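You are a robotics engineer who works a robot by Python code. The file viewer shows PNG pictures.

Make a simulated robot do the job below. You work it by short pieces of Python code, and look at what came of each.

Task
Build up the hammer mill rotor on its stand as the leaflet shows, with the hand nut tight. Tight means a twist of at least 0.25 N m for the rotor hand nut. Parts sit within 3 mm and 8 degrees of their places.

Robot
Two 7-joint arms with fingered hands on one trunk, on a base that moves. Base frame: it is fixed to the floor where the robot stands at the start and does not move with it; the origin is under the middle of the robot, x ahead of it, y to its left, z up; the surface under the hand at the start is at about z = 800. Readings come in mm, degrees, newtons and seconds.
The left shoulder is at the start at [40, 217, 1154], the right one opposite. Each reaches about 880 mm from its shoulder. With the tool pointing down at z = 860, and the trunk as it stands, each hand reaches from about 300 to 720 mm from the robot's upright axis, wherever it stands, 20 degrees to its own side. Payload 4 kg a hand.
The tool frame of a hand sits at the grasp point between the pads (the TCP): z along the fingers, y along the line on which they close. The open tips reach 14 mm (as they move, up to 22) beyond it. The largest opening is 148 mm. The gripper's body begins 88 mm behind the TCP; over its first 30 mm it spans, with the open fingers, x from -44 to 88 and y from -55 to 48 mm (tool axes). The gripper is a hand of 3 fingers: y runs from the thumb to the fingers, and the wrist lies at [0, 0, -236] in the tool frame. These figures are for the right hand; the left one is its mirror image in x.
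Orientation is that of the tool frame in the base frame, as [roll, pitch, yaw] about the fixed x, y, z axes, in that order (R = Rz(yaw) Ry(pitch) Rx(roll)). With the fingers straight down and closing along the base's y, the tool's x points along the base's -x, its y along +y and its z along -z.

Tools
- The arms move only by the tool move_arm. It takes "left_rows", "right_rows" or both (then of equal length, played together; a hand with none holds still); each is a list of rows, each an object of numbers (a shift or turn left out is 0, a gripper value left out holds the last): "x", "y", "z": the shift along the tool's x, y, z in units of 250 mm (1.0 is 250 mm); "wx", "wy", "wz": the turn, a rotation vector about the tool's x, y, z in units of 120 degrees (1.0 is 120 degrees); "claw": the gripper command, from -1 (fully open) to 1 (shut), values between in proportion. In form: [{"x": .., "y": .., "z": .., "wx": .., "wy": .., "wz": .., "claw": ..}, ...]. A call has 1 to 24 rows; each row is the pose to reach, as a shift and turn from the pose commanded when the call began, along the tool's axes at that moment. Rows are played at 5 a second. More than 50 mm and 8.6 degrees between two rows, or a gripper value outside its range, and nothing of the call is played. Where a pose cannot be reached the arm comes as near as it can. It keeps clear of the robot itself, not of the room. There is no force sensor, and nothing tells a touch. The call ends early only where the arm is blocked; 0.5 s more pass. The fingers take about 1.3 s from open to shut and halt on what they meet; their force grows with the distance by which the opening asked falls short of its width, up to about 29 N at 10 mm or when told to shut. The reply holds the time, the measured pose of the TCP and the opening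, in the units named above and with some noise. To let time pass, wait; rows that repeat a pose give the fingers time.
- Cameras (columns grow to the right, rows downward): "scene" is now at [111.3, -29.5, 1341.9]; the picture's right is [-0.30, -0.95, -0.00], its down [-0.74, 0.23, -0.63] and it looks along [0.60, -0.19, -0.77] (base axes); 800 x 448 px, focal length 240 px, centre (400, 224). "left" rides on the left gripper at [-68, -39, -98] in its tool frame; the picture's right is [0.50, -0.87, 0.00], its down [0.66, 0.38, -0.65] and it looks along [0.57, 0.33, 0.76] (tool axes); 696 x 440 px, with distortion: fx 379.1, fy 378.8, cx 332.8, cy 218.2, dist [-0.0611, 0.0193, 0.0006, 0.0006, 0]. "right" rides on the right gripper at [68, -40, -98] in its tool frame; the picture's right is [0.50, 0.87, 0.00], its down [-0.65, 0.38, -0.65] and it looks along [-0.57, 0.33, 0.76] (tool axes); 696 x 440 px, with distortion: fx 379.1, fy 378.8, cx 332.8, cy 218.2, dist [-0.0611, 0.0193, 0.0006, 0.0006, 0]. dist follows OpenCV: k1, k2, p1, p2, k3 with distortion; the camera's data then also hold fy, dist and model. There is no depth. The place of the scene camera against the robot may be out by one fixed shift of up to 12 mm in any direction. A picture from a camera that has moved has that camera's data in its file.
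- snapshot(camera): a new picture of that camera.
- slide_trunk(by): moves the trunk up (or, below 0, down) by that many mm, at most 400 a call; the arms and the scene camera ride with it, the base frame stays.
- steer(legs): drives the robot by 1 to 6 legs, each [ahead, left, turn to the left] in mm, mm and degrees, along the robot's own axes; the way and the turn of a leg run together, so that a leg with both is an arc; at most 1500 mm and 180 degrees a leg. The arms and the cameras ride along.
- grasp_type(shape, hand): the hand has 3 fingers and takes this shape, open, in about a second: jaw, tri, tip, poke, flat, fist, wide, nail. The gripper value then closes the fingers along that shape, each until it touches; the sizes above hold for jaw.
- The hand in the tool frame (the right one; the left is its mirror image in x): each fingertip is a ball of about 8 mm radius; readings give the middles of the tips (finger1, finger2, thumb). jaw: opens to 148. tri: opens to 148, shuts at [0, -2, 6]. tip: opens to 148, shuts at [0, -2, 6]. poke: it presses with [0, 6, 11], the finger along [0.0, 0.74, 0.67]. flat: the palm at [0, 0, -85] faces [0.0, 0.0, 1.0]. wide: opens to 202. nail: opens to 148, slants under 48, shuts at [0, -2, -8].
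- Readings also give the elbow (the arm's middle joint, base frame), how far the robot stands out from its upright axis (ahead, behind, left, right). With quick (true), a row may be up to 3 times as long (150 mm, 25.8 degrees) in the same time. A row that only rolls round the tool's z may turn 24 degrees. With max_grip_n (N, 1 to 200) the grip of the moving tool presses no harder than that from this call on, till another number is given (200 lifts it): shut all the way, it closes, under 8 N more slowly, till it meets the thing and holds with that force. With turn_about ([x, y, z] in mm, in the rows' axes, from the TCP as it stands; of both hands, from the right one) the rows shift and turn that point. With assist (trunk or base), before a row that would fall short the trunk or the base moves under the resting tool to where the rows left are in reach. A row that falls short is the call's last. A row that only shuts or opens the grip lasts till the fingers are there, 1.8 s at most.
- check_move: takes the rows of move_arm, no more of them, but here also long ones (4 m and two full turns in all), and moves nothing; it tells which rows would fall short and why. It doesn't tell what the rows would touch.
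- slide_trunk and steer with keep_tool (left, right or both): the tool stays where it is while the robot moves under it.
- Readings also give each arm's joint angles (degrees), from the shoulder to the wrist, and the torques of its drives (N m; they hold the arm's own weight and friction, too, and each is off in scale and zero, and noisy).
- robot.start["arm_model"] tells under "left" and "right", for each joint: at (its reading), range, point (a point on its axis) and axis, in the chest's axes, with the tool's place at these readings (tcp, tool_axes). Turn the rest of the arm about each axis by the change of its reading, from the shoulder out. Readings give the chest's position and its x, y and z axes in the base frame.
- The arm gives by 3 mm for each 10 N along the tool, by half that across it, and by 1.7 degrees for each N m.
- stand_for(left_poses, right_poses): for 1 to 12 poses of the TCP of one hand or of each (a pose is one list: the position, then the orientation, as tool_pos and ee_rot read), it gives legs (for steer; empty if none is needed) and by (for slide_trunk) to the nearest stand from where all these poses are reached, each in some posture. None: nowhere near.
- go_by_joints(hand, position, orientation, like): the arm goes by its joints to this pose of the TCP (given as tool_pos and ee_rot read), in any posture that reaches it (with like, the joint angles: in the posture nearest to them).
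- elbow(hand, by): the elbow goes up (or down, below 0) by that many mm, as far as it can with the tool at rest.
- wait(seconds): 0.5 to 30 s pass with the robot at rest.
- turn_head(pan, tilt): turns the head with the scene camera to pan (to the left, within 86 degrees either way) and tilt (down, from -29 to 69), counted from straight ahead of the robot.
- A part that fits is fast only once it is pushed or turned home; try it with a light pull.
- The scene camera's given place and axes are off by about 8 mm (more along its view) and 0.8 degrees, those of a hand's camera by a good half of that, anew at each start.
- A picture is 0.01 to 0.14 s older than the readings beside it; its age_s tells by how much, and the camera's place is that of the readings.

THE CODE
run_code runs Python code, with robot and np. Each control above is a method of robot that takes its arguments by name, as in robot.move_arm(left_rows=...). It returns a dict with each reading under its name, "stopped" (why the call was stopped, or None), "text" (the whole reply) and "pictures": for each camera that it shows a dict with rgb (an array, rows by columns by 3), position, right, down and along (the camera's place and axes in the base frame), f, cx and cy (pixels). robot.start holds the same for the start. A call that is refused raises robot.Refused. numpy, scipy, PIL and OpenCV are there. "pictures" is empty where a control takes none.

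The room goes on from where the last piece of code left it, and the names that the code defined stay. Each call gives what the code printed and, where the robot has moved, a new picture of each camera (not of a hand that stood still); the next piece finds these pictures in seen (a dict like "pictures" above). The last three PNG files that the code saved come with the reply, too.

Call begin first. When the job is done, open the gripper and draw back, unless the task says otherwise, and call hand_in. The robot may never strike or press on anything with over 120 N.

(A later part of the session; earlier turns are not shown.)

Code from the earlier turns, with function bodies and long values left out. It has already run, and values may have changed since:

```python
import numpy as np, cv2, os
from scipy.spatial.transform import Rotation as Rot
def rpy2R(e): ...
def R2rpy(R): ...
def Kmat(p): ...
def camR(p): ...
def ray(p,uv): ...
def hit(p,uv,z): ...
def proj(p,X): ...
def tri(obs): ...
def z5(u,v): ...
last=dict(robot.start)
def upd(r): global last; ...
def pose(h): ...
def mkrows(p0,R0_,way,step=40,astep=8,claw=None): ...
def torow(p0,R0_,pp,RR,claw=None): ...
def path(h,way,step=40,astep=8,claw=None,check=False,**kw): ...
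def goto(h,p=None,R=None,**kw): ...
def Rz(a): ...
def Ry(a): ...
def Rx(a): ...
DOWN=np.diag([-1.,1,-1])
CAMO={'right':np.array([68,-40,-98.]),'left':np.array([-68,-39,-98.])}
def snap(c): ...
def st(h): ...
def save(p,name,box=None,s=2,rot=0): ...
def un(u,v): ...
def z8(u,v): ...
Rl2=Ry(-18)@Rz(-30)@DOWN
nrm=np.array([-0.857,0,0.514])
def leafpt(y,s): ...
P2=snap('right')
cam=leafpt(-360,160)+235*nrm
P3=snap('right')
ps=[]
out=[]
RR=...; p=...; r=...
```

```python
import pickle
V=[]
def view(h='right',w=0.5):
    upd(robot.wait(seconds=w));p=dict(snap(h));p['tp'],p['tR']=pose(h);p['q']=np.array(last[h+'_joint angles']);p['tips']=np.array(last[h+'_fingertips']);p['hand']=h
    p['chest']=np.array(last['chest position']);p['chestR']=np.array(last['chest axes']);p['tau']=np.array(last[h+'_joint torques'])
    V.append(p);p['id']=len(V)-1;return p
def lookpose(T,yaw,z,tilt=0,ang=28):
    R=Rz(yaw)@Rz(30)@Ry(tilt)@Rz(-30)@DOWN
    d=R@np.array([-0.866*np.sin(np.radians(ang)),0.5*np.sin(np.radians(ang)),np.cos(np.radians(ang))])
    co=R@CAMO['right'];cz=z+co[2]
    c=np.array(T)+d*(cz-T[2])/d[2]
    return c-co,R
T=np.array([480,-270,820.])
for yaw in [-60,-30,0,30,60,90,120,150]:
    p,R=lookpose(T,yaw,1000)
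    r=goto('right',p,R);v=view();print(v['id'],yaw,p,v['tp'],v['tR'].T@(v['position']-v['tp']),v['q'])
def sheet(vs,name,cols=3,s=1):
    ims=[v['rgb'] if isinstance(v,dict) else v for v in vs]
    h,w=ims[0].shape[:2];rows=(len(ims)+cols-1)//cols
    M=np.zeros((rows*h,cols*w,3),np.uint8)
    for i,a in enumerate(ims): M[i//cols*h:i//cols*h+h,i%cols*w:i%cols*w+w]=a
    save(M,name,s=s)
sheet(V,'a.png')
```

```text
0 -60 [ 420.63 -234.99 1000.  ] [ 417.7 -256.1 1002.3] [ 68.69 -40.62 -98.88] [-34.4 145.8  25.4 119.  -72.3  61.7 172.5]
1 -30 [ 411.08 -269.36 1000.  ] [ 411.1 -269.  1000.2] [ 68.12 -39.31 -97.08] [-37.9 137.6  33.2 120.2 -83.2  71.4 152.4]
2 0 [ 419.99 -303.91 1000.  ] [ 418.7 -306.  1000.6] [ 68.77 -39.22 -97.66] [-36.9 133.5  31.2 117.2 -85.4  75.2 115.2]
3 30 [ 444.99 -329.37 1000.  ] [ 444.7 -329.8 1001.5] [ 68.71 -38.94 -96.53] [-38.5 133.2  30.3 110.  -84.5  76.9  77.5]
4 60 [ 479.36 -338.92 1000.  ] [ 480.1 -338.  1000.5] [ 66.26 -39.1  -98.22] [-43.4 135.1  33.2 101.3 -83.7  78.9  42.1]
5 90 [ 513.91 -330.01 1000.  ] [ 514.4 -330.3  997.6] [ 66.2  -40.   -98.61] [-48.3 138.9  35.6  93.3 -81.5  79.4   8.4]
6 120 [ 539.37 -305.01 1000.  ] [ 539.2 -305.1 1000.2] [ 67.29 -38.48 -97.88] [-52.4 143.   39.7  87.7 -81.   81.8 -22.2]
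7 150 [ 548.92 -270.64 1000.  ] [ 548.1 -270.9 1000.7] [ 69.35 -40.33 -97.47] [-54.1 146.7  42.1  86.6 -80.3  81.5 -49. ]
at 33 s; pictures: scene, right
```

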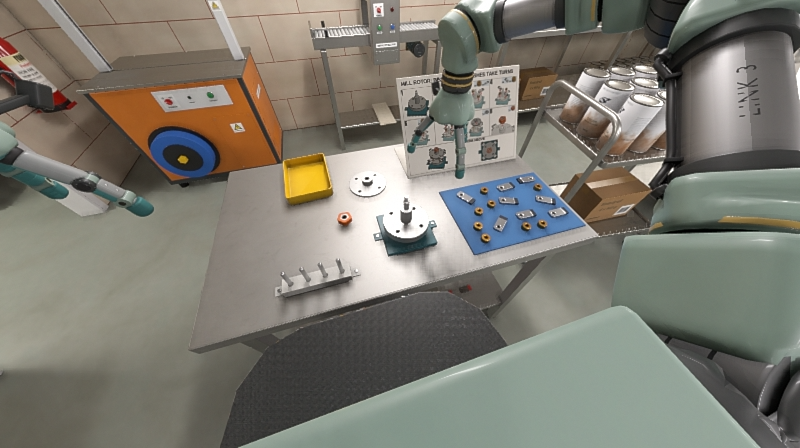

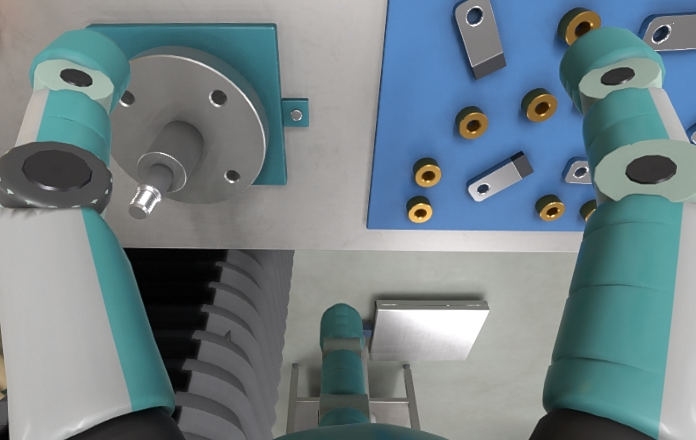

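View /workdir/runs/start0/a.png

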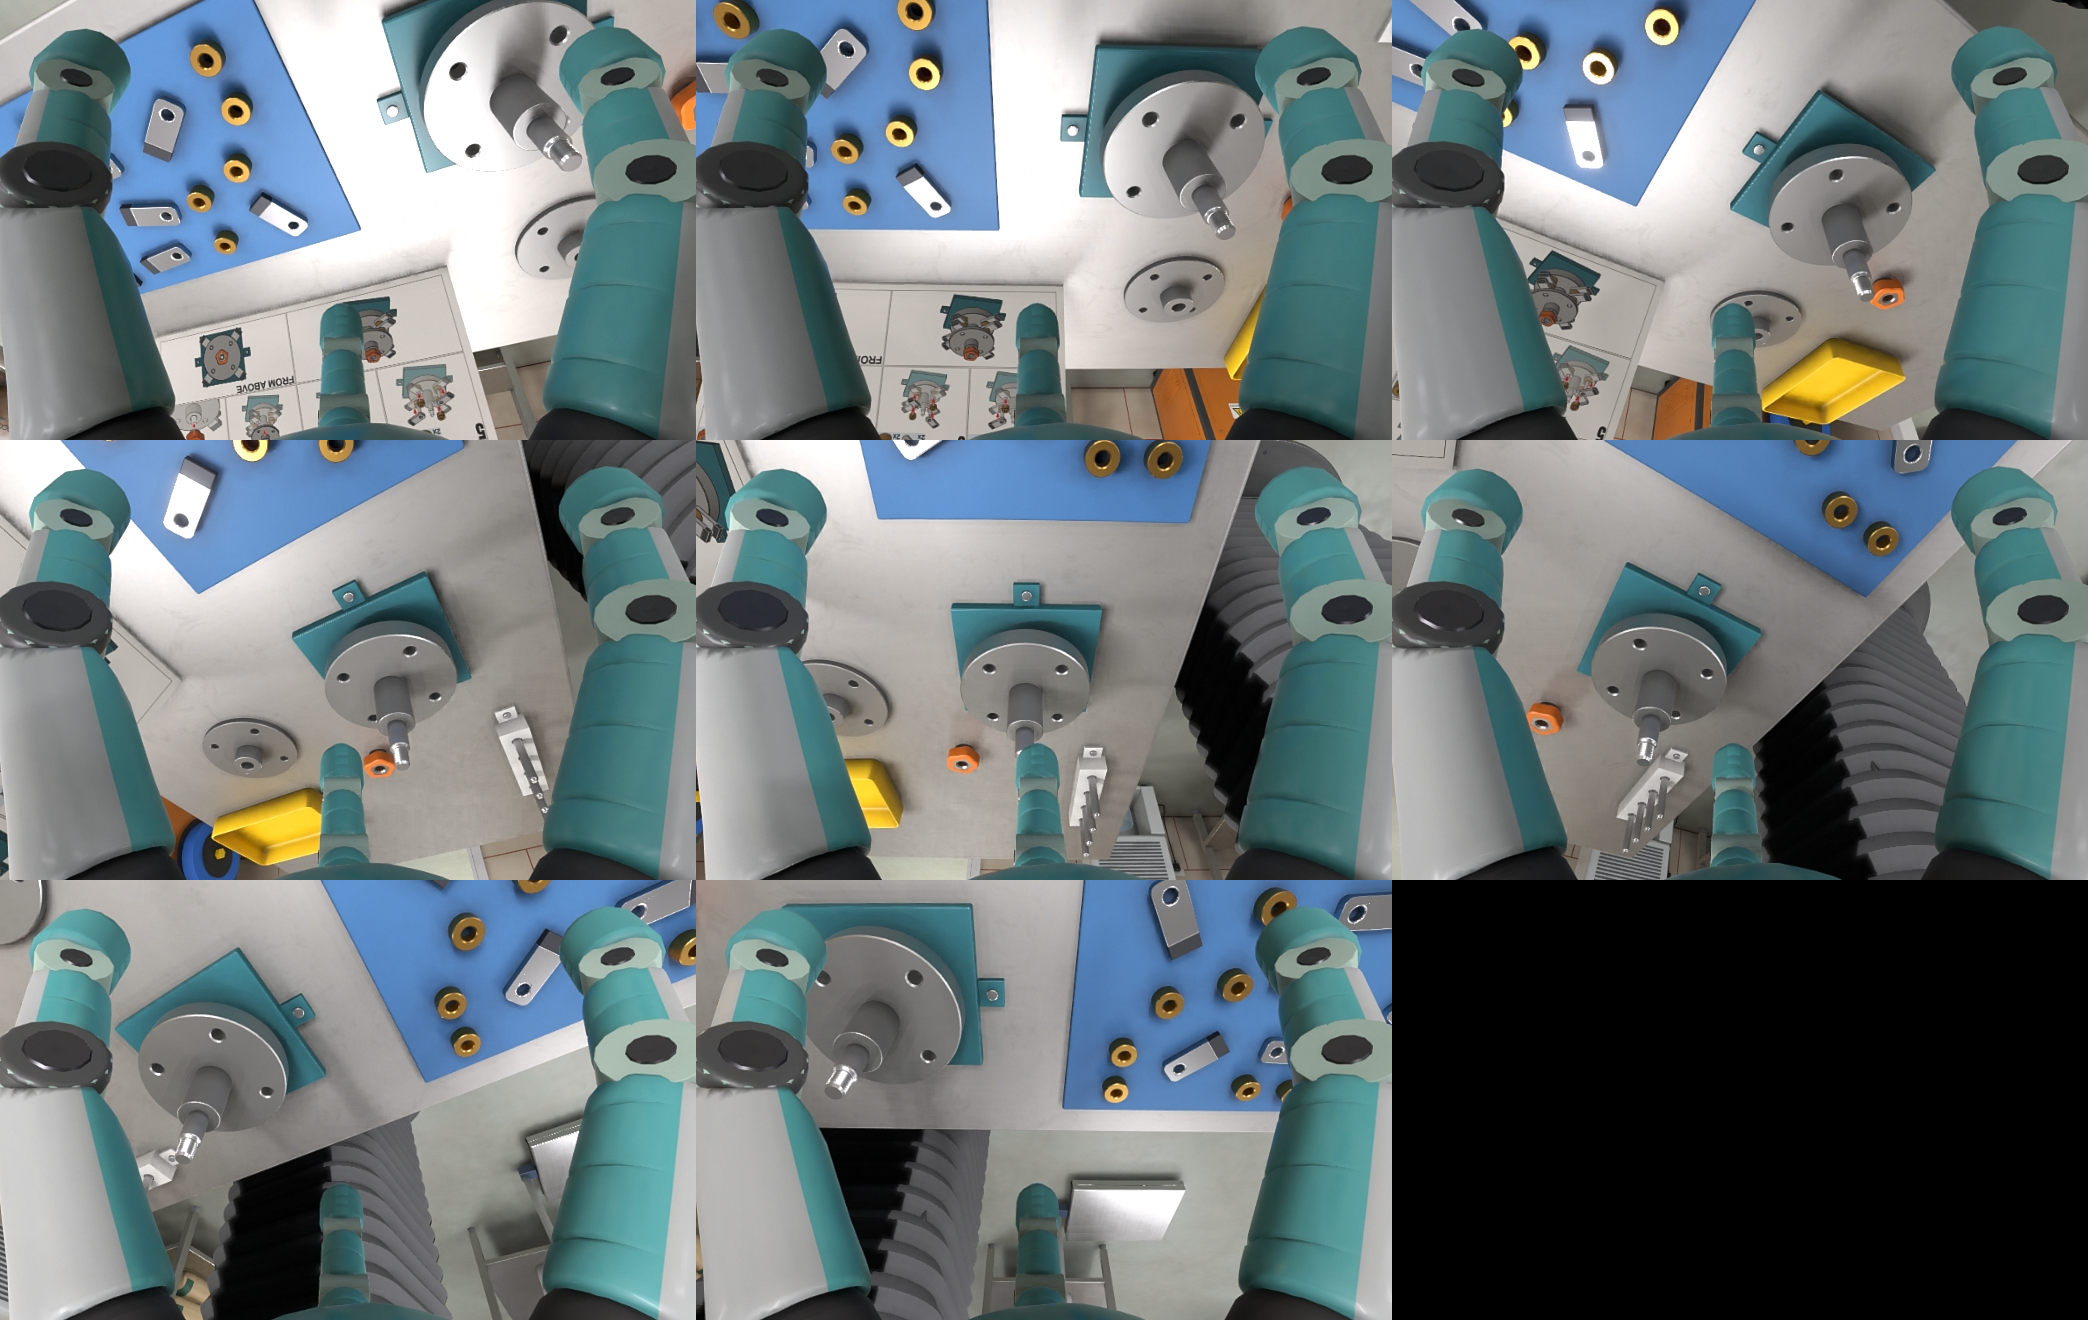

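```python
from scipy.optimize import least_squares
raw={0:dict(FR=(458,70),BR=(473,150),FL=(559,36),bolt=(392,111),mBL=(360,229),b1=(207,60),b2=(236,111),b3=(236,170),b4=(199,201),b5=(225,245)),
1:dict(FR=(1150,119),BR=(1133,191),FL=(1238,121),bolt=(1072,130),mBL=(999,229),b1=(915,12),b2=(925,74),b3=(900,133),b4=(845,151),b5=(855,204)),
2:dict(FR=(1836,175),BR=(1788,227),FL=(1893,209),bolt=(1759,149),mBL=(1637,205),b2=(1662,27),b3=(1598,68)),
3:dict(FR=(410,650),BR=(343,678),FL=(435,696),bolt=(348,596),mBL=(198,593)),
4:dict(FR=(1062,671),BR=(989,668),FL=(1057,718),BL=(993,716),bolt=(1026,596),mBL=(878,518),mFL=(1189,522),b1=(1164,460),b2=(1101,458)),
5:dict(FR=(1705,677),BR=(1639,643),BL=(1614,689),bolt=(1704,591),mFL=(1866,596),b1=(1881,541),b2=(1840,511)),
6:dict(FR=(266,1091),BR=(217,1035),BL=(157,1069),bolt=(298,1012),mFL=(426,1081),b1=(466,1045),b2=(451,1006),b3=(468,934)),
7:dict(FR=(929,1056),BR=(914,978),bolt=(992,995),mFL=(1063,1108),b1=(1115,1092),b2=(1123,1055),b3=(1167,1005),b4=(1235,987))}
OBS=[(i,n,np.array([u-696*(i%3),v-440*(i//3)],float)) for i,d in raw.items() for n,(u,v) in d.items()]
def orth(M):
    U,_,Vt=np.linalg.svd(M);return U@Vt
MR=orth(np.mean([v['tR'].T@camR(v) for v in V],0));MT=np.mean([v['tR'].T@(v['position']-v['tp']) for v in V],0)
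print(MR,MT)
for v in V: print(np.degrees(Rot.from_matrix(MR.T@v['tR'].T@camR(v)).as_rotvec()),v['tips'].ravel())
def corr(v,x,mode='cam'):
    if mode=='cam': R=orth(camR(v));c=np.array(v['position'])
    else: R=v['tR']@MR;c=v['tp']+v['tR']@MT
    R2=R@Rot.from_rotvec(np.radians(x[3:6])).as_matrix();c2=c+R@x[:3]
    q=dict(v);q.update(position=c2,right=R2[:,0],down=R2[:,1],along=R2[:,2]);return q
def BA(OBS,mode,x0=None):
    names=sorted({n for _,n,_ in OBS})
    P0=np.array([tri([(V[i],uv) for i,m,uv in OBS if m==n])[0] for n in names])
    def f(x):
        C={i:corr(V[i],x,mode) for i in {o[0] for o in OBS}};P=x[6:].reshape(-1,3)
        return np.concatenate([proj(C[i],P[names.index(n)])-uv for i,n,uv in OBS]+[x[:3]/30])
    s=least_squares(f,np.r_[np.zeros(6),P0.ravel()])
    res=s.fun[:-3].reshape(-1,2)
    print(mode,'rms',np.sqrt((res**2).mean()),'x',s.x[:6],'sd',np.sqrt(np.diag(np.linalg.inv(s.jac.T@s.jac)))[:6]*np.sqrt((res**2).mean()))
    return s.x[:6],dict(zip(names,s.x[6:].reshape(-1,3))),res
for mode in ['tool','cam']:
    X,PT,res=BA(OBS,mode)
    for n in PT: print(n,PT[n])
for i in range(8): print(i,np.mean([r for r,o in zip(res,OBS) if o[0]==i],0))
```

```text
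[[ 0.5  -0.66 -0.57]
 [ 0.87  0.38  0.33]
 [-0.   -0.65  0.76]] [ 67.92 -39.5  -97.79]
[0.06 0.13 0.1 ] [ 71.4  40.9   5.4 -71.   41.4   5.9  -0.1 -82.5   5.5]
[-0.04  0.1  -0.07] [ 71.4  40.9   5.4 -71.   41.4   5.9  -0.1 -82.5   5.5]
[-0.08  0.02  0.06] [ 71.4  40.9   5.4 -71.   41.4   5.9  -0.1 -82.5   5.5]
[-0.06 -0.04  0.01] [ 71.4  40.9   5.4 -71.   41.4   5.9  -0.1 -82.5   5.5]
[ 0.03 -0.13 -0.14] [ 71.4  40.9   5.4 -71.   41.4   5.9  -0.1 -82.5   5.5]
[ 0.13  0.09 -0.  ] [ 71.4  40.9   5.4 -71.   41.4   5.9  -0.1 -82.5   5.5]
[ 0.02 -0.06  0.07] [ 71.4  40.9   5.4 -71.   41.4   5.9  -0.1 -82.5   5.5]
[-0.07 -0.11 -0.03] [ 71.4  40.9   5.4 -71.   41.4   5.9  -0.1 -82.5   5.5]
tool rms 0.6601263505225027 x [-13.03   2.29   2.87   0.45   2.33  -2.94] sd [ 2.86 10.08 12.44  0.16  0.73  0.87]
BL [ 510.79 -118.27  843.11]
BR [ 514.95 -185.05  846.28]
FL [ 447.29 -123.91  847.08]
FR [ 450.24 -188.34  847.08]
b1 [ 396.87 -356.94  812.76]
b2 [ 440.2  -355.05  812.85]
b3 [ 491.13 -381.06  813.17]
b4 [ 510.41 -431.08  813.05]
b5 [ 567.66 -434.53  815.85]
bolt [ 485.15 -236.05  802.86]
mBL [ 607.91 -297.73  797.45]
mFL [ 358.36 -311.26  796.66]
cam rms 0.7473345189331524 x [ -6.57  29.79 -42.54   0.42   0.55  -0.82] sd [ 3.54 12.03 15.23  0.18  0.86  1.02]
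BL [ 521.01 -114.41  885.09]
BR [ 521.48 -181.04  883.8 ]
FL [ 453.33 -112.11  883.71]
FR [ 452.79 -181.2   884.56]
b1 [ 387.99 -356.6   849.01]
b2 [ 433.73 -356.88  848.86]
b3 [ 485.96 -387.33  848.92]
b4 [ 504.56 -441.49  847.85]
b5 [ 563.07 -446.4   853.42]
bolt [ 487.28 -233.48  837.88]
mBL [ 614.56 -304.72  831.62]
mFL [ 351.39 -306.79  834.21]
0 [-0.07  0.07]
1 [-0.11  0.33]
2 [ 0.36 -0.21]
3 [-0.29  0.88]
4 [ 0.71 -0.51]
5 [ 0.04 -0.37]
6 [-0.69 -0.37]
7 [-0.02  0.42]
at 33 s; pictures: none, as the robot has not moved
```

```python
def lookpose2(T,R,z,uv=(340,140)):
    dc=np.array([(uv[0]-332.8)/379,(uv[1]-218.2)/379,1]);d=R@MR@dc
    co=R@MT;cz=z+co[2]
    c=np.array(T)+d*(cz-T[2])/d[2]
    return c-co
def ori(yaw,tilt=0,roll=0): return Rz(yaw)@Rz(30)@Ry(tilt)@Rx(roll)@Rz(-30)@DOWN
T=np.array([470,-290,820.])
plan=[(120,0,0,1080,T),(90,25,0,1040,T),(60,25,0,1040,T),(60,0,0,1080,T),(30,20,20,1040,T),(0,20,-20,1040,T),(-30,25,0,1040,T),(-30,0,0,1090,T),(-30,-20,0,1020,T),(-30,0,0,1000,T+[0,60,0]),(-30,0,0,1000,T+[0,-60,0]),(-30,0,0,980,T+[0,-130,0])]
for yaw,ti,ro,z,TT in plan:
    R=ori(yaw,ti,ro);p=lookpose2(TT,R,z)
    r=goto('right',p,R);v=view();print(v['id'],yaw,p,v['tp'],v['tR'].T@(v['position']-v['tp']),v['q'])
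sheet(V[8:],'s1.png',s=0.8)
```

```text
8 120 [ 579.02 -343.88 1080.  ] [ 581.5 -344.3 1076.1] [ 66.64 -38.45 -98.18] [-52.3 146.2  42.7  65.7 -83.  100.3 -44.4]
9 90 [ 473.25 -282.58 1040.  ] [ 472.2 -281.2 1042.8] [ 68.66 -39.71 -99.95] [ -44.6  144.2   47.9  117.4 -112.    96.4   38.8]
10 60 [ 476.53 -285.2  1040.  ] [ 475.  -286.5 1040.5] [ 67.78 -38.75 -97.6 ] [ -52.9  146.5   54.3  105.4 -113.3  113.3   52.4]
11 60 [ 477.85 -411.36 1080.  ] [ 479.6 -409.7 1082.1] [ 66.67 -38.56 -99.2 ] [ -44.6  124.5   51.6   89.  -102.6  111.6   19.1]
12 30 [ 528.08 -348.94 1040.  ] [ 520.5 -358.3 1046.2] [ 67.4  -38.02 -98.63] [ -65.4  146.2   58.3   59.8 -117.6  141.5   23.1]
13 0 [ 420.21 -242.95 1040.  ] [ 418.1 -241.4 1038.8] [ 69.12 -39.15 -98.79] [ -66.3  146.5   75.9  111.4 -129.2  143.   104.2]
14 -30 [ 474.8  -296.53 1040.  ] [ 476.8 -301.1 1040.4] [ 68.92 -38.89 -98.49] [ -66.8  140.9   66.8   75.7 -109.7  137.7  101.9]
15 -30 [ 343.05 -298.08 1090.  ] [ 338.8 -298.5 1090.4] [ 68.79 -37.   -98.45] [-42.4 117.5  68.1 126.5 -99.7 116.1 142.2]
16 -30 [ 270.29 -297.77 1020.  ] [ 304.9 -298.5 1053. ] [ 69.48 -38.44 -99.95] [ -41.3  109.    69.6  144.1 -105.2  108.9  155.8]
17 -30 [ 393.35 -236.04 1000.  ] [ 394.8 -235.1  998.9] [ 67.52 -38.99 -97.52] [-54.8 130.4  61.2 124.7 -99.9  92.1 160.1]
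18 -30 [ 393.35 -356.04 1000.  ] [ 394.1 -355.  1003.3] [ 68.72 -38.48 -97.29] [ -42.7  116.6   46.1  118.6 -102.6   97.5  136.7]
19 -30 [ 404.52 -425.59  980.  ] [ 401.6 -427.2  977.7] [ 67.17 -39.25 -98.82] [ -41.5  109.4   40.6  111.3 -107.6   98.5  123. ]
at 57 s; pictures: scene, right, s1.png
```

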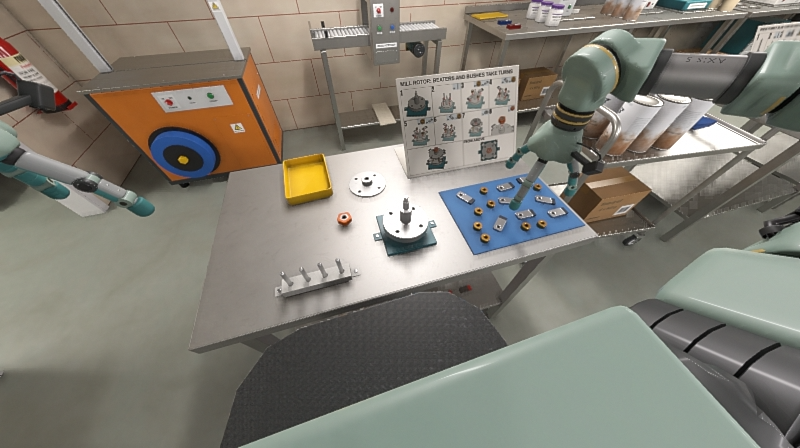

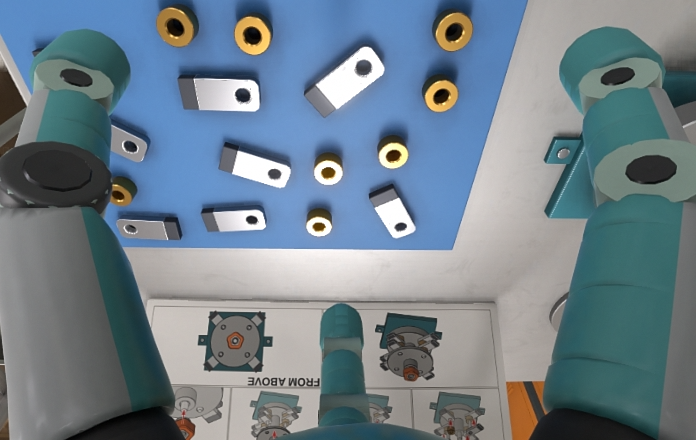

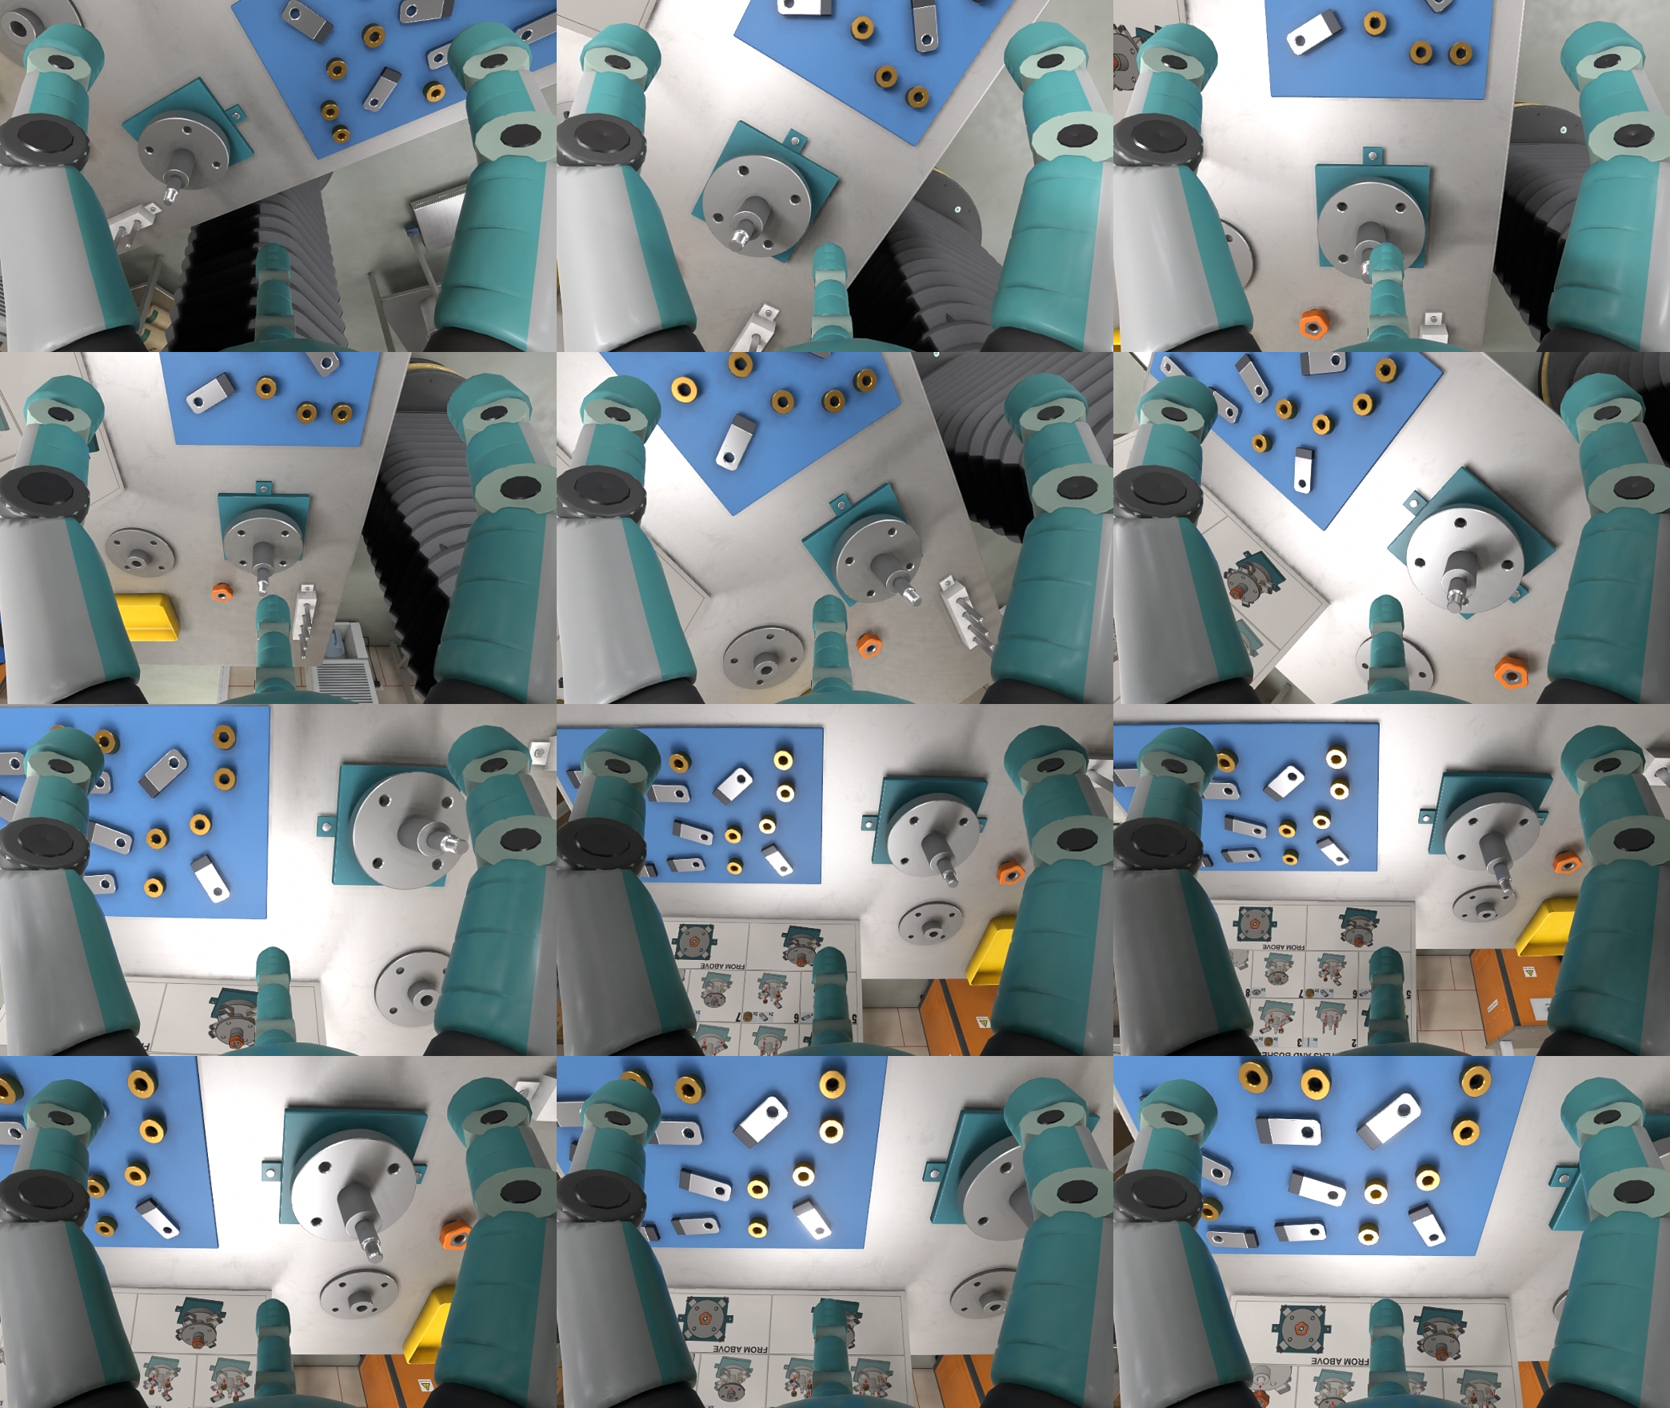

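```python
raw2={8:dict(BR=(188,129),FR=(217,164),BL=(150,150),bolt=(237,115),mFL=(318,158),mBL=(232,5),b1=(341,134),b2=(330,111),b3=(337,69),b4=(374,37)),
9:dict(BR=(744,170),FR=(796,199),BL=(716,217),FL=(768,244),bolt=(795,141),mBL=(734,35),mFL=(916,145),b1=(917,96),b2=(886,77),b3=(862,28)),
10:dict(BR=(1343,207),FR=(1400,207),BL=(1342,258),bolt=(1373,157),mBL=(1271,96),mFL=(1485,98),b1=(1461,54),b2=(1421,53),b3=(1375,23)),
11:dict(BR=(241,533),FR=(285,534),bolt=(264,488),mBL=(177,444),mFL=(360,446),b1=(342,413),b2=(306,413),b3=(266,388)),
12:dict(BR=(853,561),FR=(888,522),bolt=(840,503),mBL=(733,516),mFL=(901,401),b3=(782,402),b2=(833,401),b1=(866,380),b5=(684,389)),
13:dict(FR=(1461,523),BR=(1421,561),FL=(1508,565),bolt=(1413,502),mBL=(1325,529),mFL=(1443,370),b1=(1385,370),b2=(1363,404),b3=(1323,424),b4=(1285,408),b5=(1261,442)),
14:dict(FR=(385,800),FL=(446,801),BR=(377,862),bolt=(326,827),mBL=(266,918),b1=(224,737),b2=(225,779),b3=(200,825),b4=(157,839),b5=(154,887)),
15:dict(FR=(914,819),FL=(964,820),BR=(907,858),bolt=(868,824),mBL=(821,883),mFL=(823,728),b1=(784,760),b2=(785,793),b3=(767,826),b4=(734,835),b5=(735,867)),
17:dict(FR=(324,1167),FL=(394,1168),BR=(316,1221),bolt=(270,1173),mBL=(218,1247),b1=(142,1084),b2=(152,1131),b3=(136,1176)),
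18:dict(bolt=(937,1174),mBL=(863,1248),b1=(832,1085),b2=(831,1131),b3=(803,1176),b4=(758,1189),b5=(757,1229)),
19:dict(bolt=(1563,1178),mBL=(1475,1255),b1=(1476,1082),b2=(1466,1133),b3=(1428,1180),b4=(1375,1193),b5=(1368,1237))}
OBS2=OBS+[(i,n,np.array([u/0.8-696*((i-8)%3),v/0.8-440*((i-8)//3)],float)) for i,d in raw2.items() for n,(u,v) in d.items()]
for mode in ['tool','cam']:
    X,PT,res=BA(OBS2,mode)
    for n in PT: print(n,PT[n])
    print([ (i,np.round(np.mean([r for r,o in zip(res,OBS2) if o[0]==i],0),1).tolist()) for i in sorted({o[0] for o in OBS2})])
```

```text
tool rms 1.1436914711004915 x [-2.93  4.   -4.91  0.08 -0.27 -0.01] sd [0.75 0.82 0.73 0.12 0.12 0.12]
BL [ 523.12 -122.73  853.1 ]
BR [ 521.01 -186.46  851.6 ]
FL [ 457.15 -120.21  852.03]
FR [ 455.88 -185.85  851.55]
b1 [ 390.82 -351.7   817.35]
b2 [ 434.47 -352.57  817.54]
b3 [ 484.32 -382.33  818.03]
b4 [ 500.2  -434.39  818.19]
b5 [ 559.87 -443.96  818.53]
bolt [ 487.85 -235.91  808.  ]
mBL [ 606.68 -306.76  803.68]
mFL [ 356.76 -303.68  804.87]
[(0, [0.1, -0.7]), (1, [-0.1, 0.6]), (2, [0.8, -0.4]), (3, [0.0, -0.5]), (4, [-0.8, 0.3]), (5, [-0.4, -0.2]), (6, [-0.0, -0.1]), (7, [0.1, -1.0]), (8, [-0.0, 1.0]), (9, [1.3, -0.8]), (10, [-0.1, 0.7]), (11, [0.4, -0.2]), (12, [0.3, 1.2]), (13, [0.1, -0.1]), (14, [-0.0, -0.1]), (15, [-0.8, -0.6]), (17, [-0.7, 0.5]), (18, [-0.4, 0.1]), (19, [0.2, 0.2])]
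cam rms 1.233276039241243 x [-1.42  4.39 -6.16  0.06 -0.45 -0.25] sd [0.81 0.89 0.79 0.13 0.13 0.13]
BL [ 522.2  -121.86  854.8 ]
BR [ 520.48 -185.05  851.66]
FL [ 456.17 -118.69  851.93]
FR [ 455.02 -184.71  851.69]
b1 [ 390.66 -351.32  817.93]
b2 [ 434.38 -352.11  818.07]
b3 [ 484.34 -381.94  818.71]
b4 [ 500.75 -434.27  818.33]
b5 [ 560.73 -443.63  818.89]
bolt [ 487.53 -235.    808.16]
mBL [ 606.83 -305.72  804.49]
mFL [ 356.02 -303.1   804.47]
[(0, [0.4, -0.2]), (1, [-0.2, 0.4]), (2, [0.6, -0.1]), (3, [0.0, 0.6]), (4, [1.0, -0.5]), (5, [0.2, -0.2]), (6, [-1.0, -0.5]), (7, [-0.1, 0.6]), (8, [-0.6, 0.3]), (9, [1.2, -1.3]), (10, [-1.1, 1.3]), (11, [0.9, -1.0]), (12, [0.4, 0.9]), (13, [-0.5, 0.2]), (14, [0.4, 0.1]), (15, [-1.2, 0.1]), (17, [0.2, 0.0]), (18, [-1.1, 0.2]), (19, [0.8, -0.7])]
at 57 s; pictures: none, as the robot has not moved
```

```python
def claw(h,c,n=1,**kw): return upd(robot.move_arm(**{h+'_rows':[dict(claw=float(c))]*n},**kw))
ims=[]
for sh in ['tri','tip','nail']:
    r=upd(robot.grasp_type(shape=sh,hand='right'))
    for c in [0,0.4,0.6,0.8,1.0]:
        claw('right',c,2);print(sh,c,last['right_opening'],last['right_fingertips'])
        if c in (0.6,0.8,1.0): ims.append(snap('right')['rgb'])
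sheet(ims,'s1.png',s=0.8)
```

```text
tri 0 73.2 [[38.7, 21.8, 6.2], [-39.2, 22.0, 5.3], [0.1, -44.6, 6.2]]
tri 0.4 43.1 [[25.4, 13.9, 5.8], [-24.5, 15.3, 6.7], [0.0, -29.7, 5.6]]
tri 0.6 29.3 [[19.1, 11.3, 6.3], [-20.1, 11.3, 6.2], [0.4, -23.3, 6.3]]
tri 0.8 15.6 [[10.0, 6.6, 2.9], [-10.2, 5.3, 4.2], [0.4, -12.7, 5.2]]
tri 1.0 0.0 [[4.5, 3.9, 6.6], [-5.3, 3.1, 5.5], [-0.2, -5.2, 4.7]]
tip 0 73.7 [[39.0, 22.1, 6.0], [-38.4, 22.0, 6.1], [-0.4, -45.4, 5.8]]
tip 0.4 43.3 [[26.8, 14.9, 6.0], [-26.0, 15.2, 5.5], [0.1, -29.8, 5.9]]
tip 0.6 28.2 [[18.1, 11.0, 6.3], [-18.7, 11.1, 6.0], [0.0, -21.9, 5.9]]
tip 0.8 13.0 [[12.1, 7.0, 5.9], [-12.5, 6.4, 6.5], [0.0, -14.9, 6.3]]
tip 1.0 0.0 [[4.3, 3.7, 6.0], [-5.0, 3.9, 6.0], [-0.2, -6.1, 5.1]]
nail 0 71.4 [[37.4, 22.2, 5.6], [-36.8, 20.7, 6.3], [1.0, -43.9, 5.8]]
nail 0.4 46.5 [[26.5, 14.6, -8.2], [-26.3, 14.7, -8.1], [0.1, -30.1, -7.9]]
nail 0.6 28.7 [[19.1, 11.2, -7.9], [-18.8, 11.7, -8.2], [-0.1, -23.0, -7.9]]
nail 0.8 14.7 [[12.6, 7.1, -8.1], [-13.1, 7.7, -7.9], [-0.2, -16.3, -7.8]]
nail 1.0 0.0 [[5.0, 4.1, -7.8], [-5.6, 3.8, -7.7], [0.7, -5.3, -7.5]]
at 83 s; pictures: scene, right, s1.png
```

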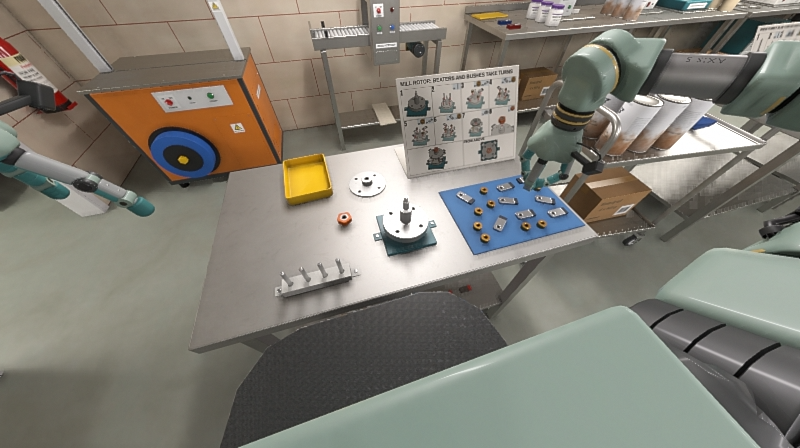

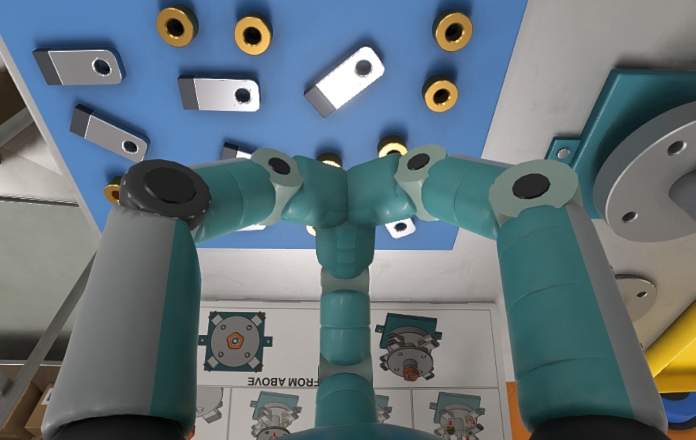

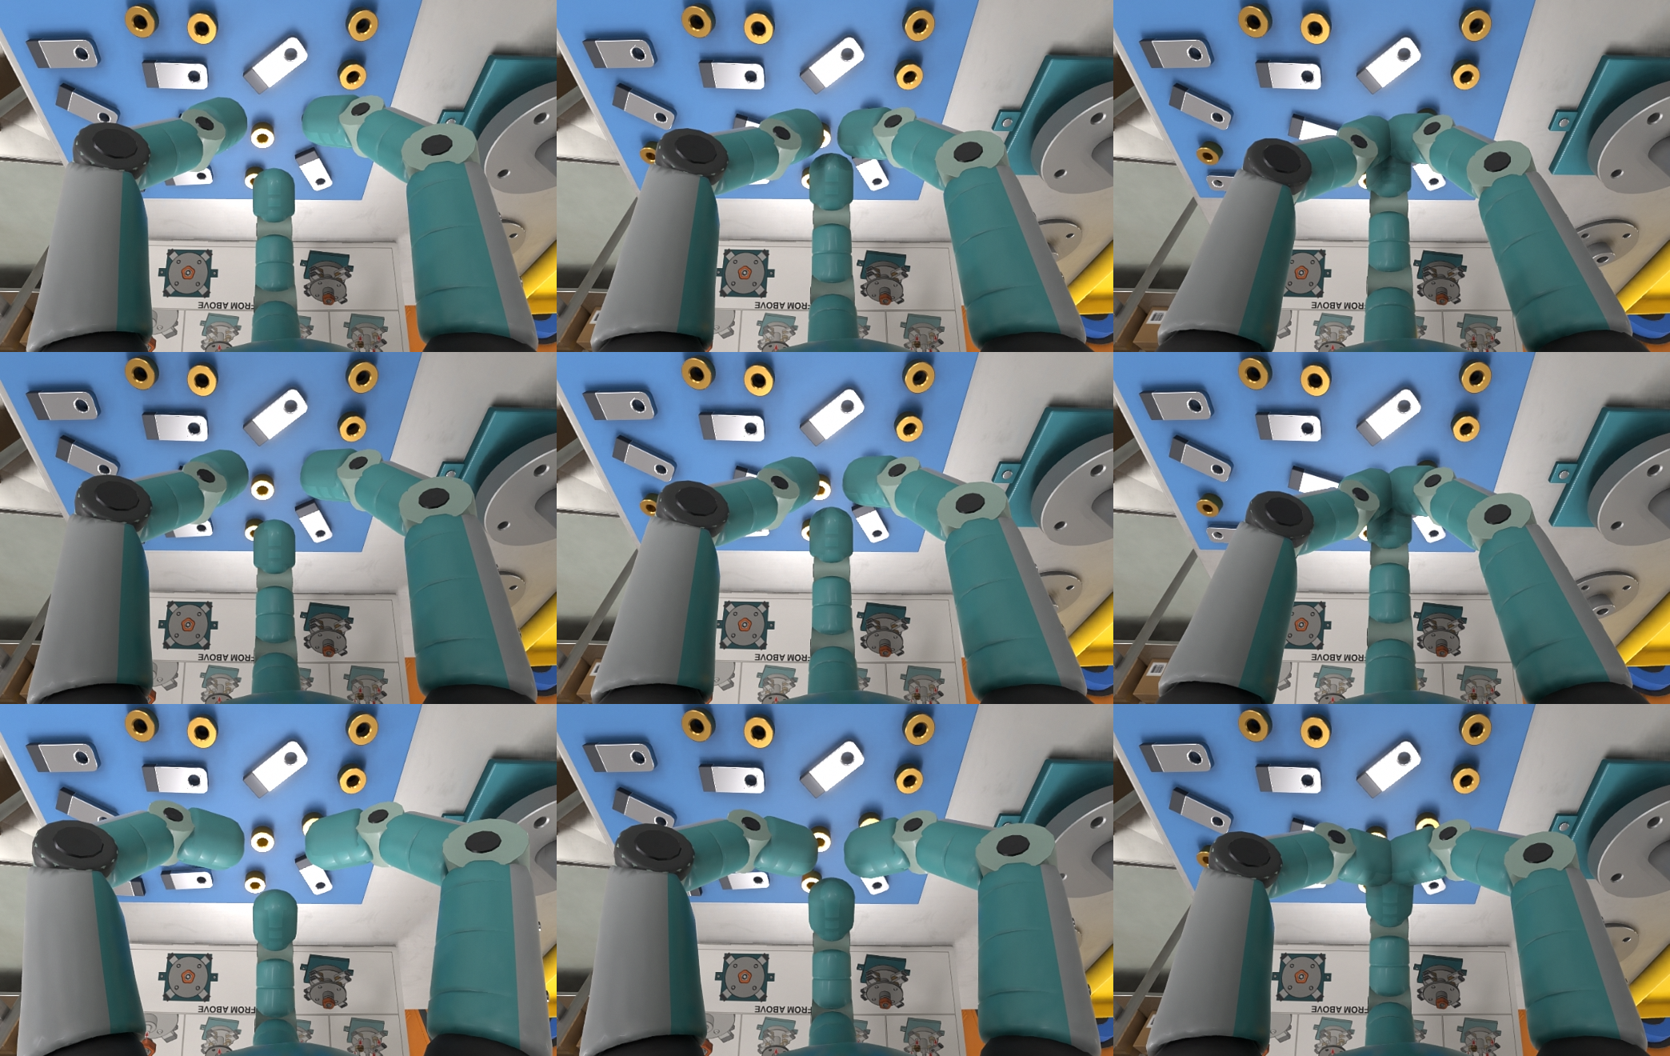

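```python
upd(robot.grasp_type(shape='tip',hand='right'));claw('right',-1)
SC=np.array([488.5,-152.5,852])
goto('right',[400,-400,1000])
n0=len(V)
for yaw in [-15,15,60,105,150]:
    R=ori(yaw);p=lookpose2(SC,R,965,(340,110))
    r=goto('right',p,R);v=view();print(v['id'],yaw,p,v['tp'],v['q'])
sheet(V[n0:],'s1.png',cols=2,s=1.2)
```

```text
20 -15 [ 470.9  -161.64  965.  ] [ 472.3 -162.2  962.7] [-64.8 146.6  62.5 107.5 -98.1  85.8 146.6]
21 15 [ 477.83 -169.22  965.  ] [ 477.2 -169.4  967.8] [-63.2 145.8  60.8 107.1 -96.6  84.3 114.8]
22 60 [ 492.77 -171.87  965.  ] [ 495.2 -173.5  963.1] [-65.1 146.6  61.8 102.7 -97.5  86.4  66.5]
23 105 [ 505.22 -163.17  965.  ] [ 496.9 -170.8  965.4] [-65.7 146.8  62.5 102.3 -98.1  86.9  51.2]
24 150 [ 507.87 -148.23  965.  ] [ 496.1 -169.1  966.8] [-65.4 146.8  62.6 102.6 -98.1  86.6  40.4]
at 95 s; pictures: scene, right, s1.png
```

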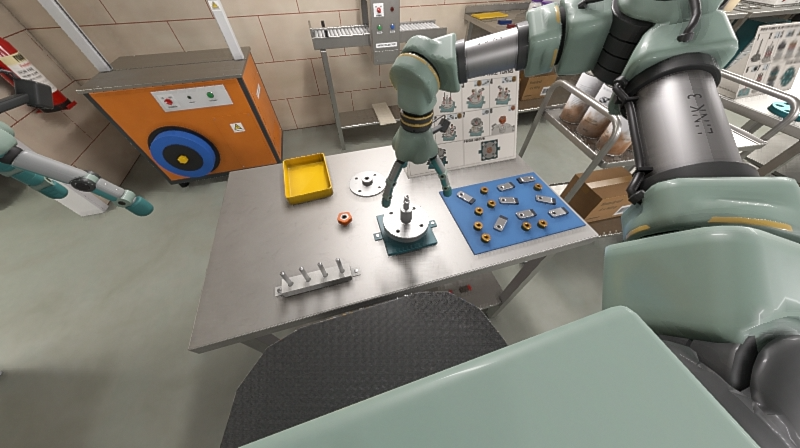

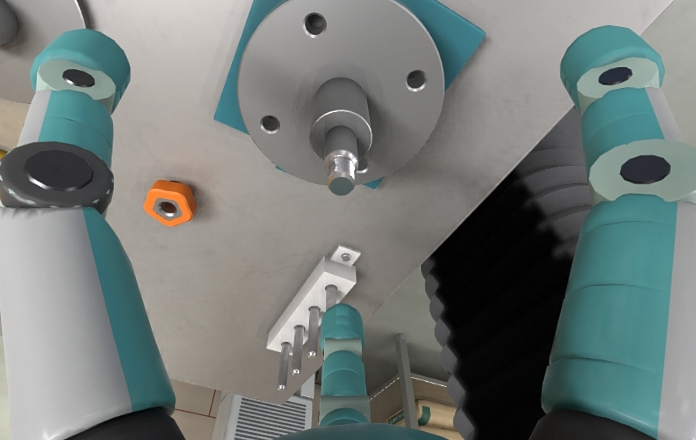

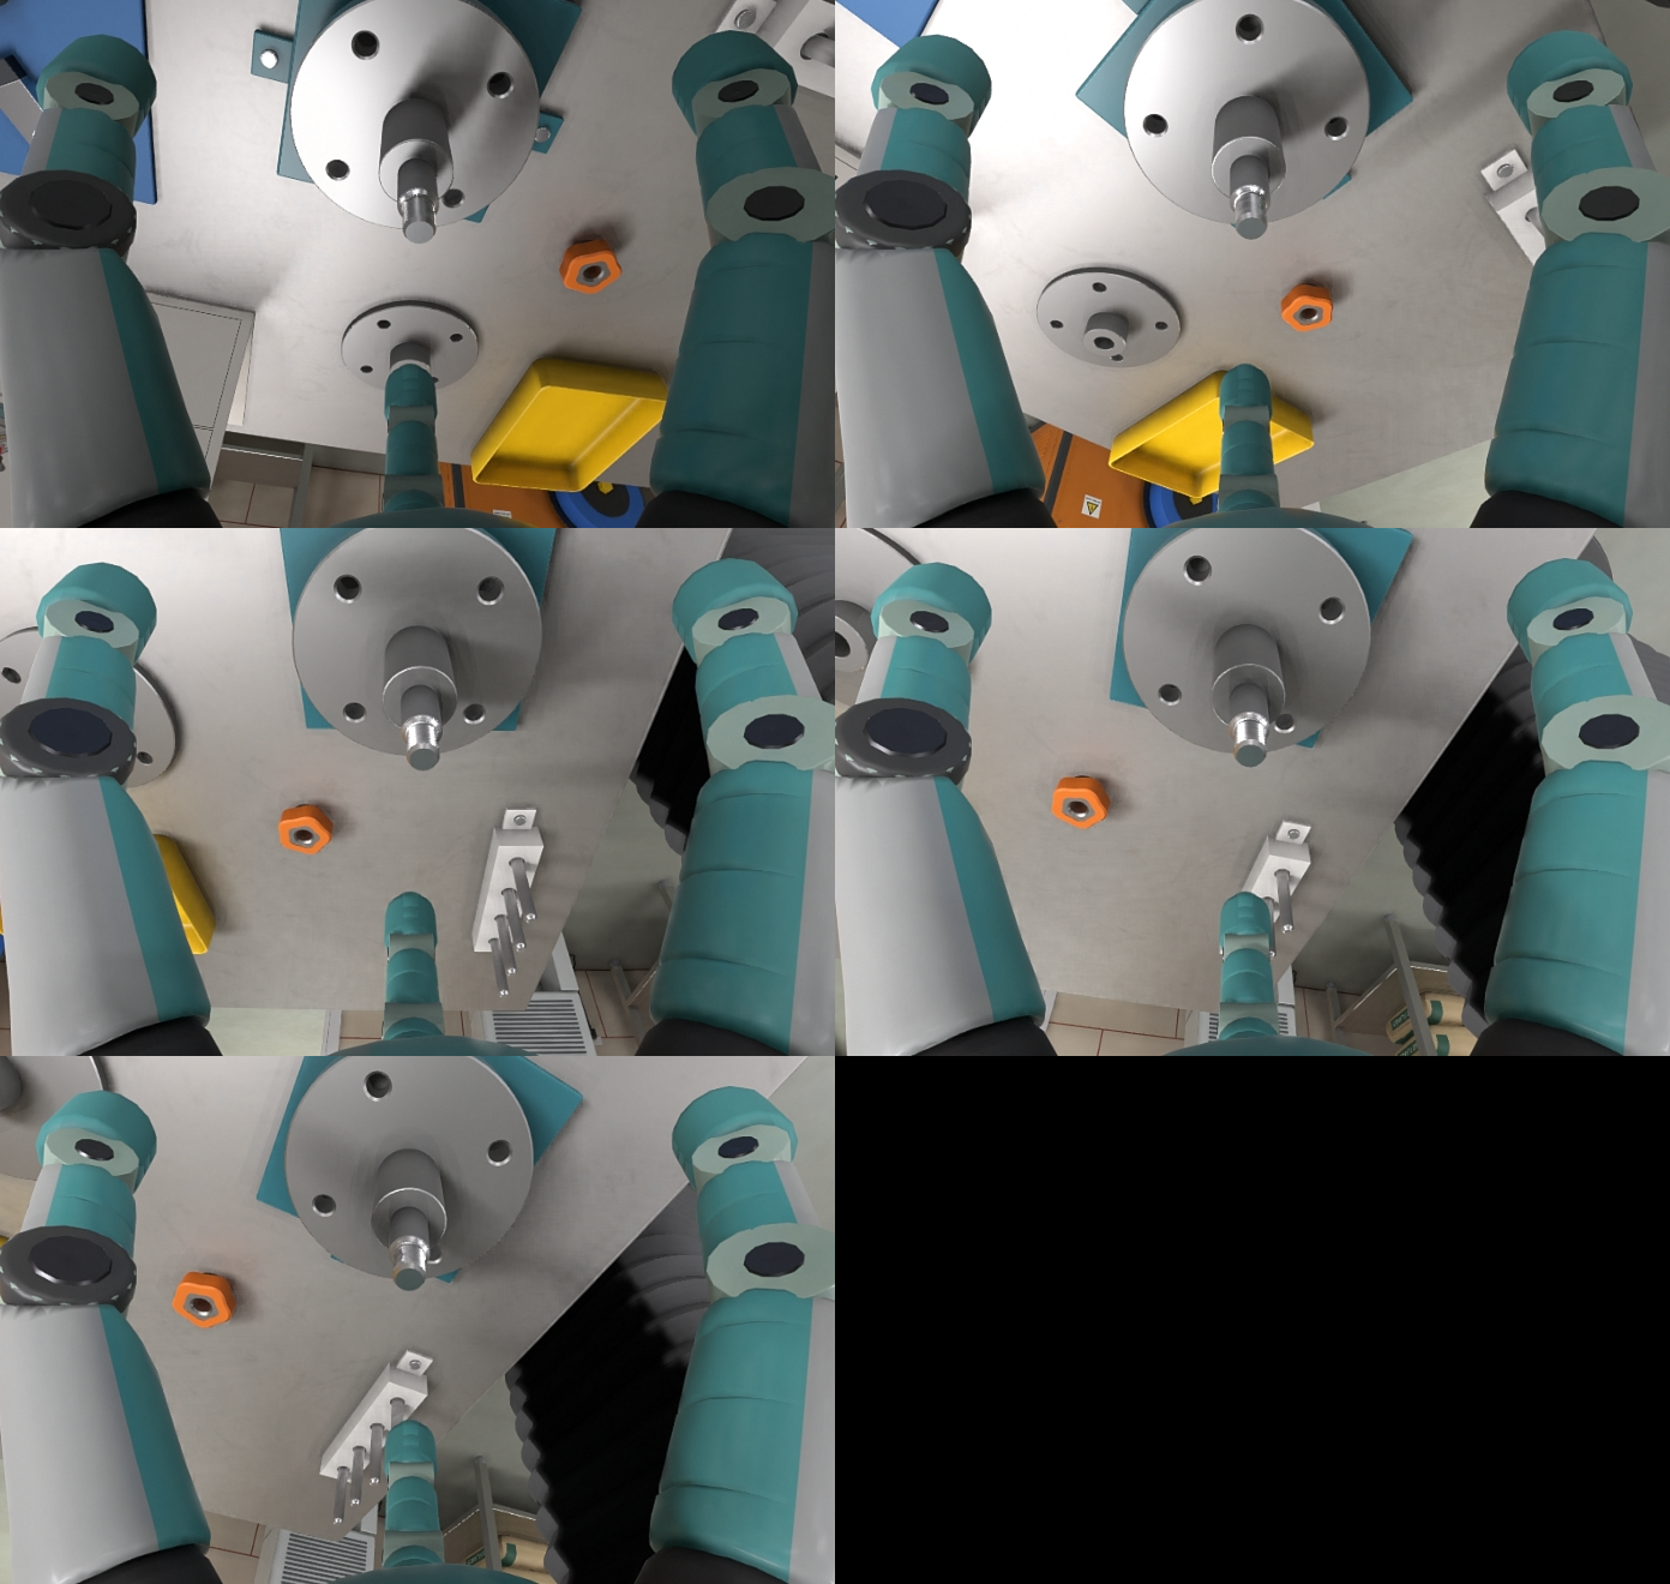

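```python
print(r['text'][:600])
r=upd(robot.slide_trunk(by=120));print(r['text'][:300]);st('right')
r=upd(robot.elbow(hand='right',by=-120));print(r['text'][:300]);st('right');print(last['right_elbow'])
goto('right',[490,-170,980],ori(60));st('right');print(last['right_elbow'],last['chest position'])
```

```text
time_s: 94.8
left_tool_pos: [401.3, 329.8, 1119.0]
left_ee_rot: [180.0, -0.1, 180.0]
left_opening: 147.9
left_shape: jaw
left_fingertips: [[-71.2, 41.0, 6.2], [71.2, 41.1, 6.7], [0.5, -81.6, 6.2]]
left_joint angles: [131.8, 59.7, -106.4, 109.8, -109.3, 127.4, -85.5]
left_joint torques: [11.23, -7.87, 7.04, -1.59, -0.21, -0.08, 0.02]
left_elbow: [202.2, 519.2, 1289.4]
right_tool_pos: [496.1, -169.0, 966.8]
right_ee_rot: [-179.6, 0.2, -93.7]
right_opening: 147.8
right_shape: tip
right_fingertips: [[71.4, 40.9, 6.1], [-69.8, 41.2, 6.2], [0.3, -82.8, 5.8]]
right_joint angles: [-65.4, 146.8, 62.6, 
time_s: 97.5
left_tool_pos: [400.9, 330.2, 1238.3]
left_ee_rot: [180.0, -0.1, 180.0]
left_opening: 147.9
left_shape: jaw
left_fingertips: [[-71.2, 41.0, 6.2], [71.2, 41.1, 6.7], [0.5, -81.6, 6.2]]
left_joint angles: [131.6, 59.7, -106.0, 109.8, -109.6, 127.9, -85.7]
left_joint torques: [11.86, -8.25
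right t 97.5 [497.3, -170.4, 1085.5] [-179.6, 0.2, -93.7] open 147.8 q [-66.0, 146.6, 63.5, 102.6, -98.9, 87.5, 40.3]
time_s: 98.0
left_tool_pos: [400.2, 329.5, 1241.2]
left_ee_rot: [180.0, -0.1, 180.0]
left_opening: 147.9
left_shape: jaw
left_fingertips: [[-71.2, 41.0, 6.2], [71.2, 41.1, 6.7], [0.5, -81.6, 6.2]]
left_joint angles: [131.7, 59.7, -106.0, 109.8, -109.6, 128.0, -85.7]
left_joint torques: [11.64, -8.2,
right t 98.0 [496.6, -169.3, 1086.3] [-179.5, 0.2, -93.7] open 147.8 q [-65.9, 146.6, 63.6, 102.6, -98.9, 87.6, 40.3]
[337.4, -393.3, 1389.1]
right t 99.1 [494.6, -172.8, 1069.3] [-179.4, 0.5, -98.1] open 147.8 q [-66.8, 146.1, 61.4, 104.0, -99.0, 83.7, 46.9]
[337.6, -398.7, 1389.3] [5.1, 1.5, 1276.3]
at 99 s; pictures: scene, right, left
```

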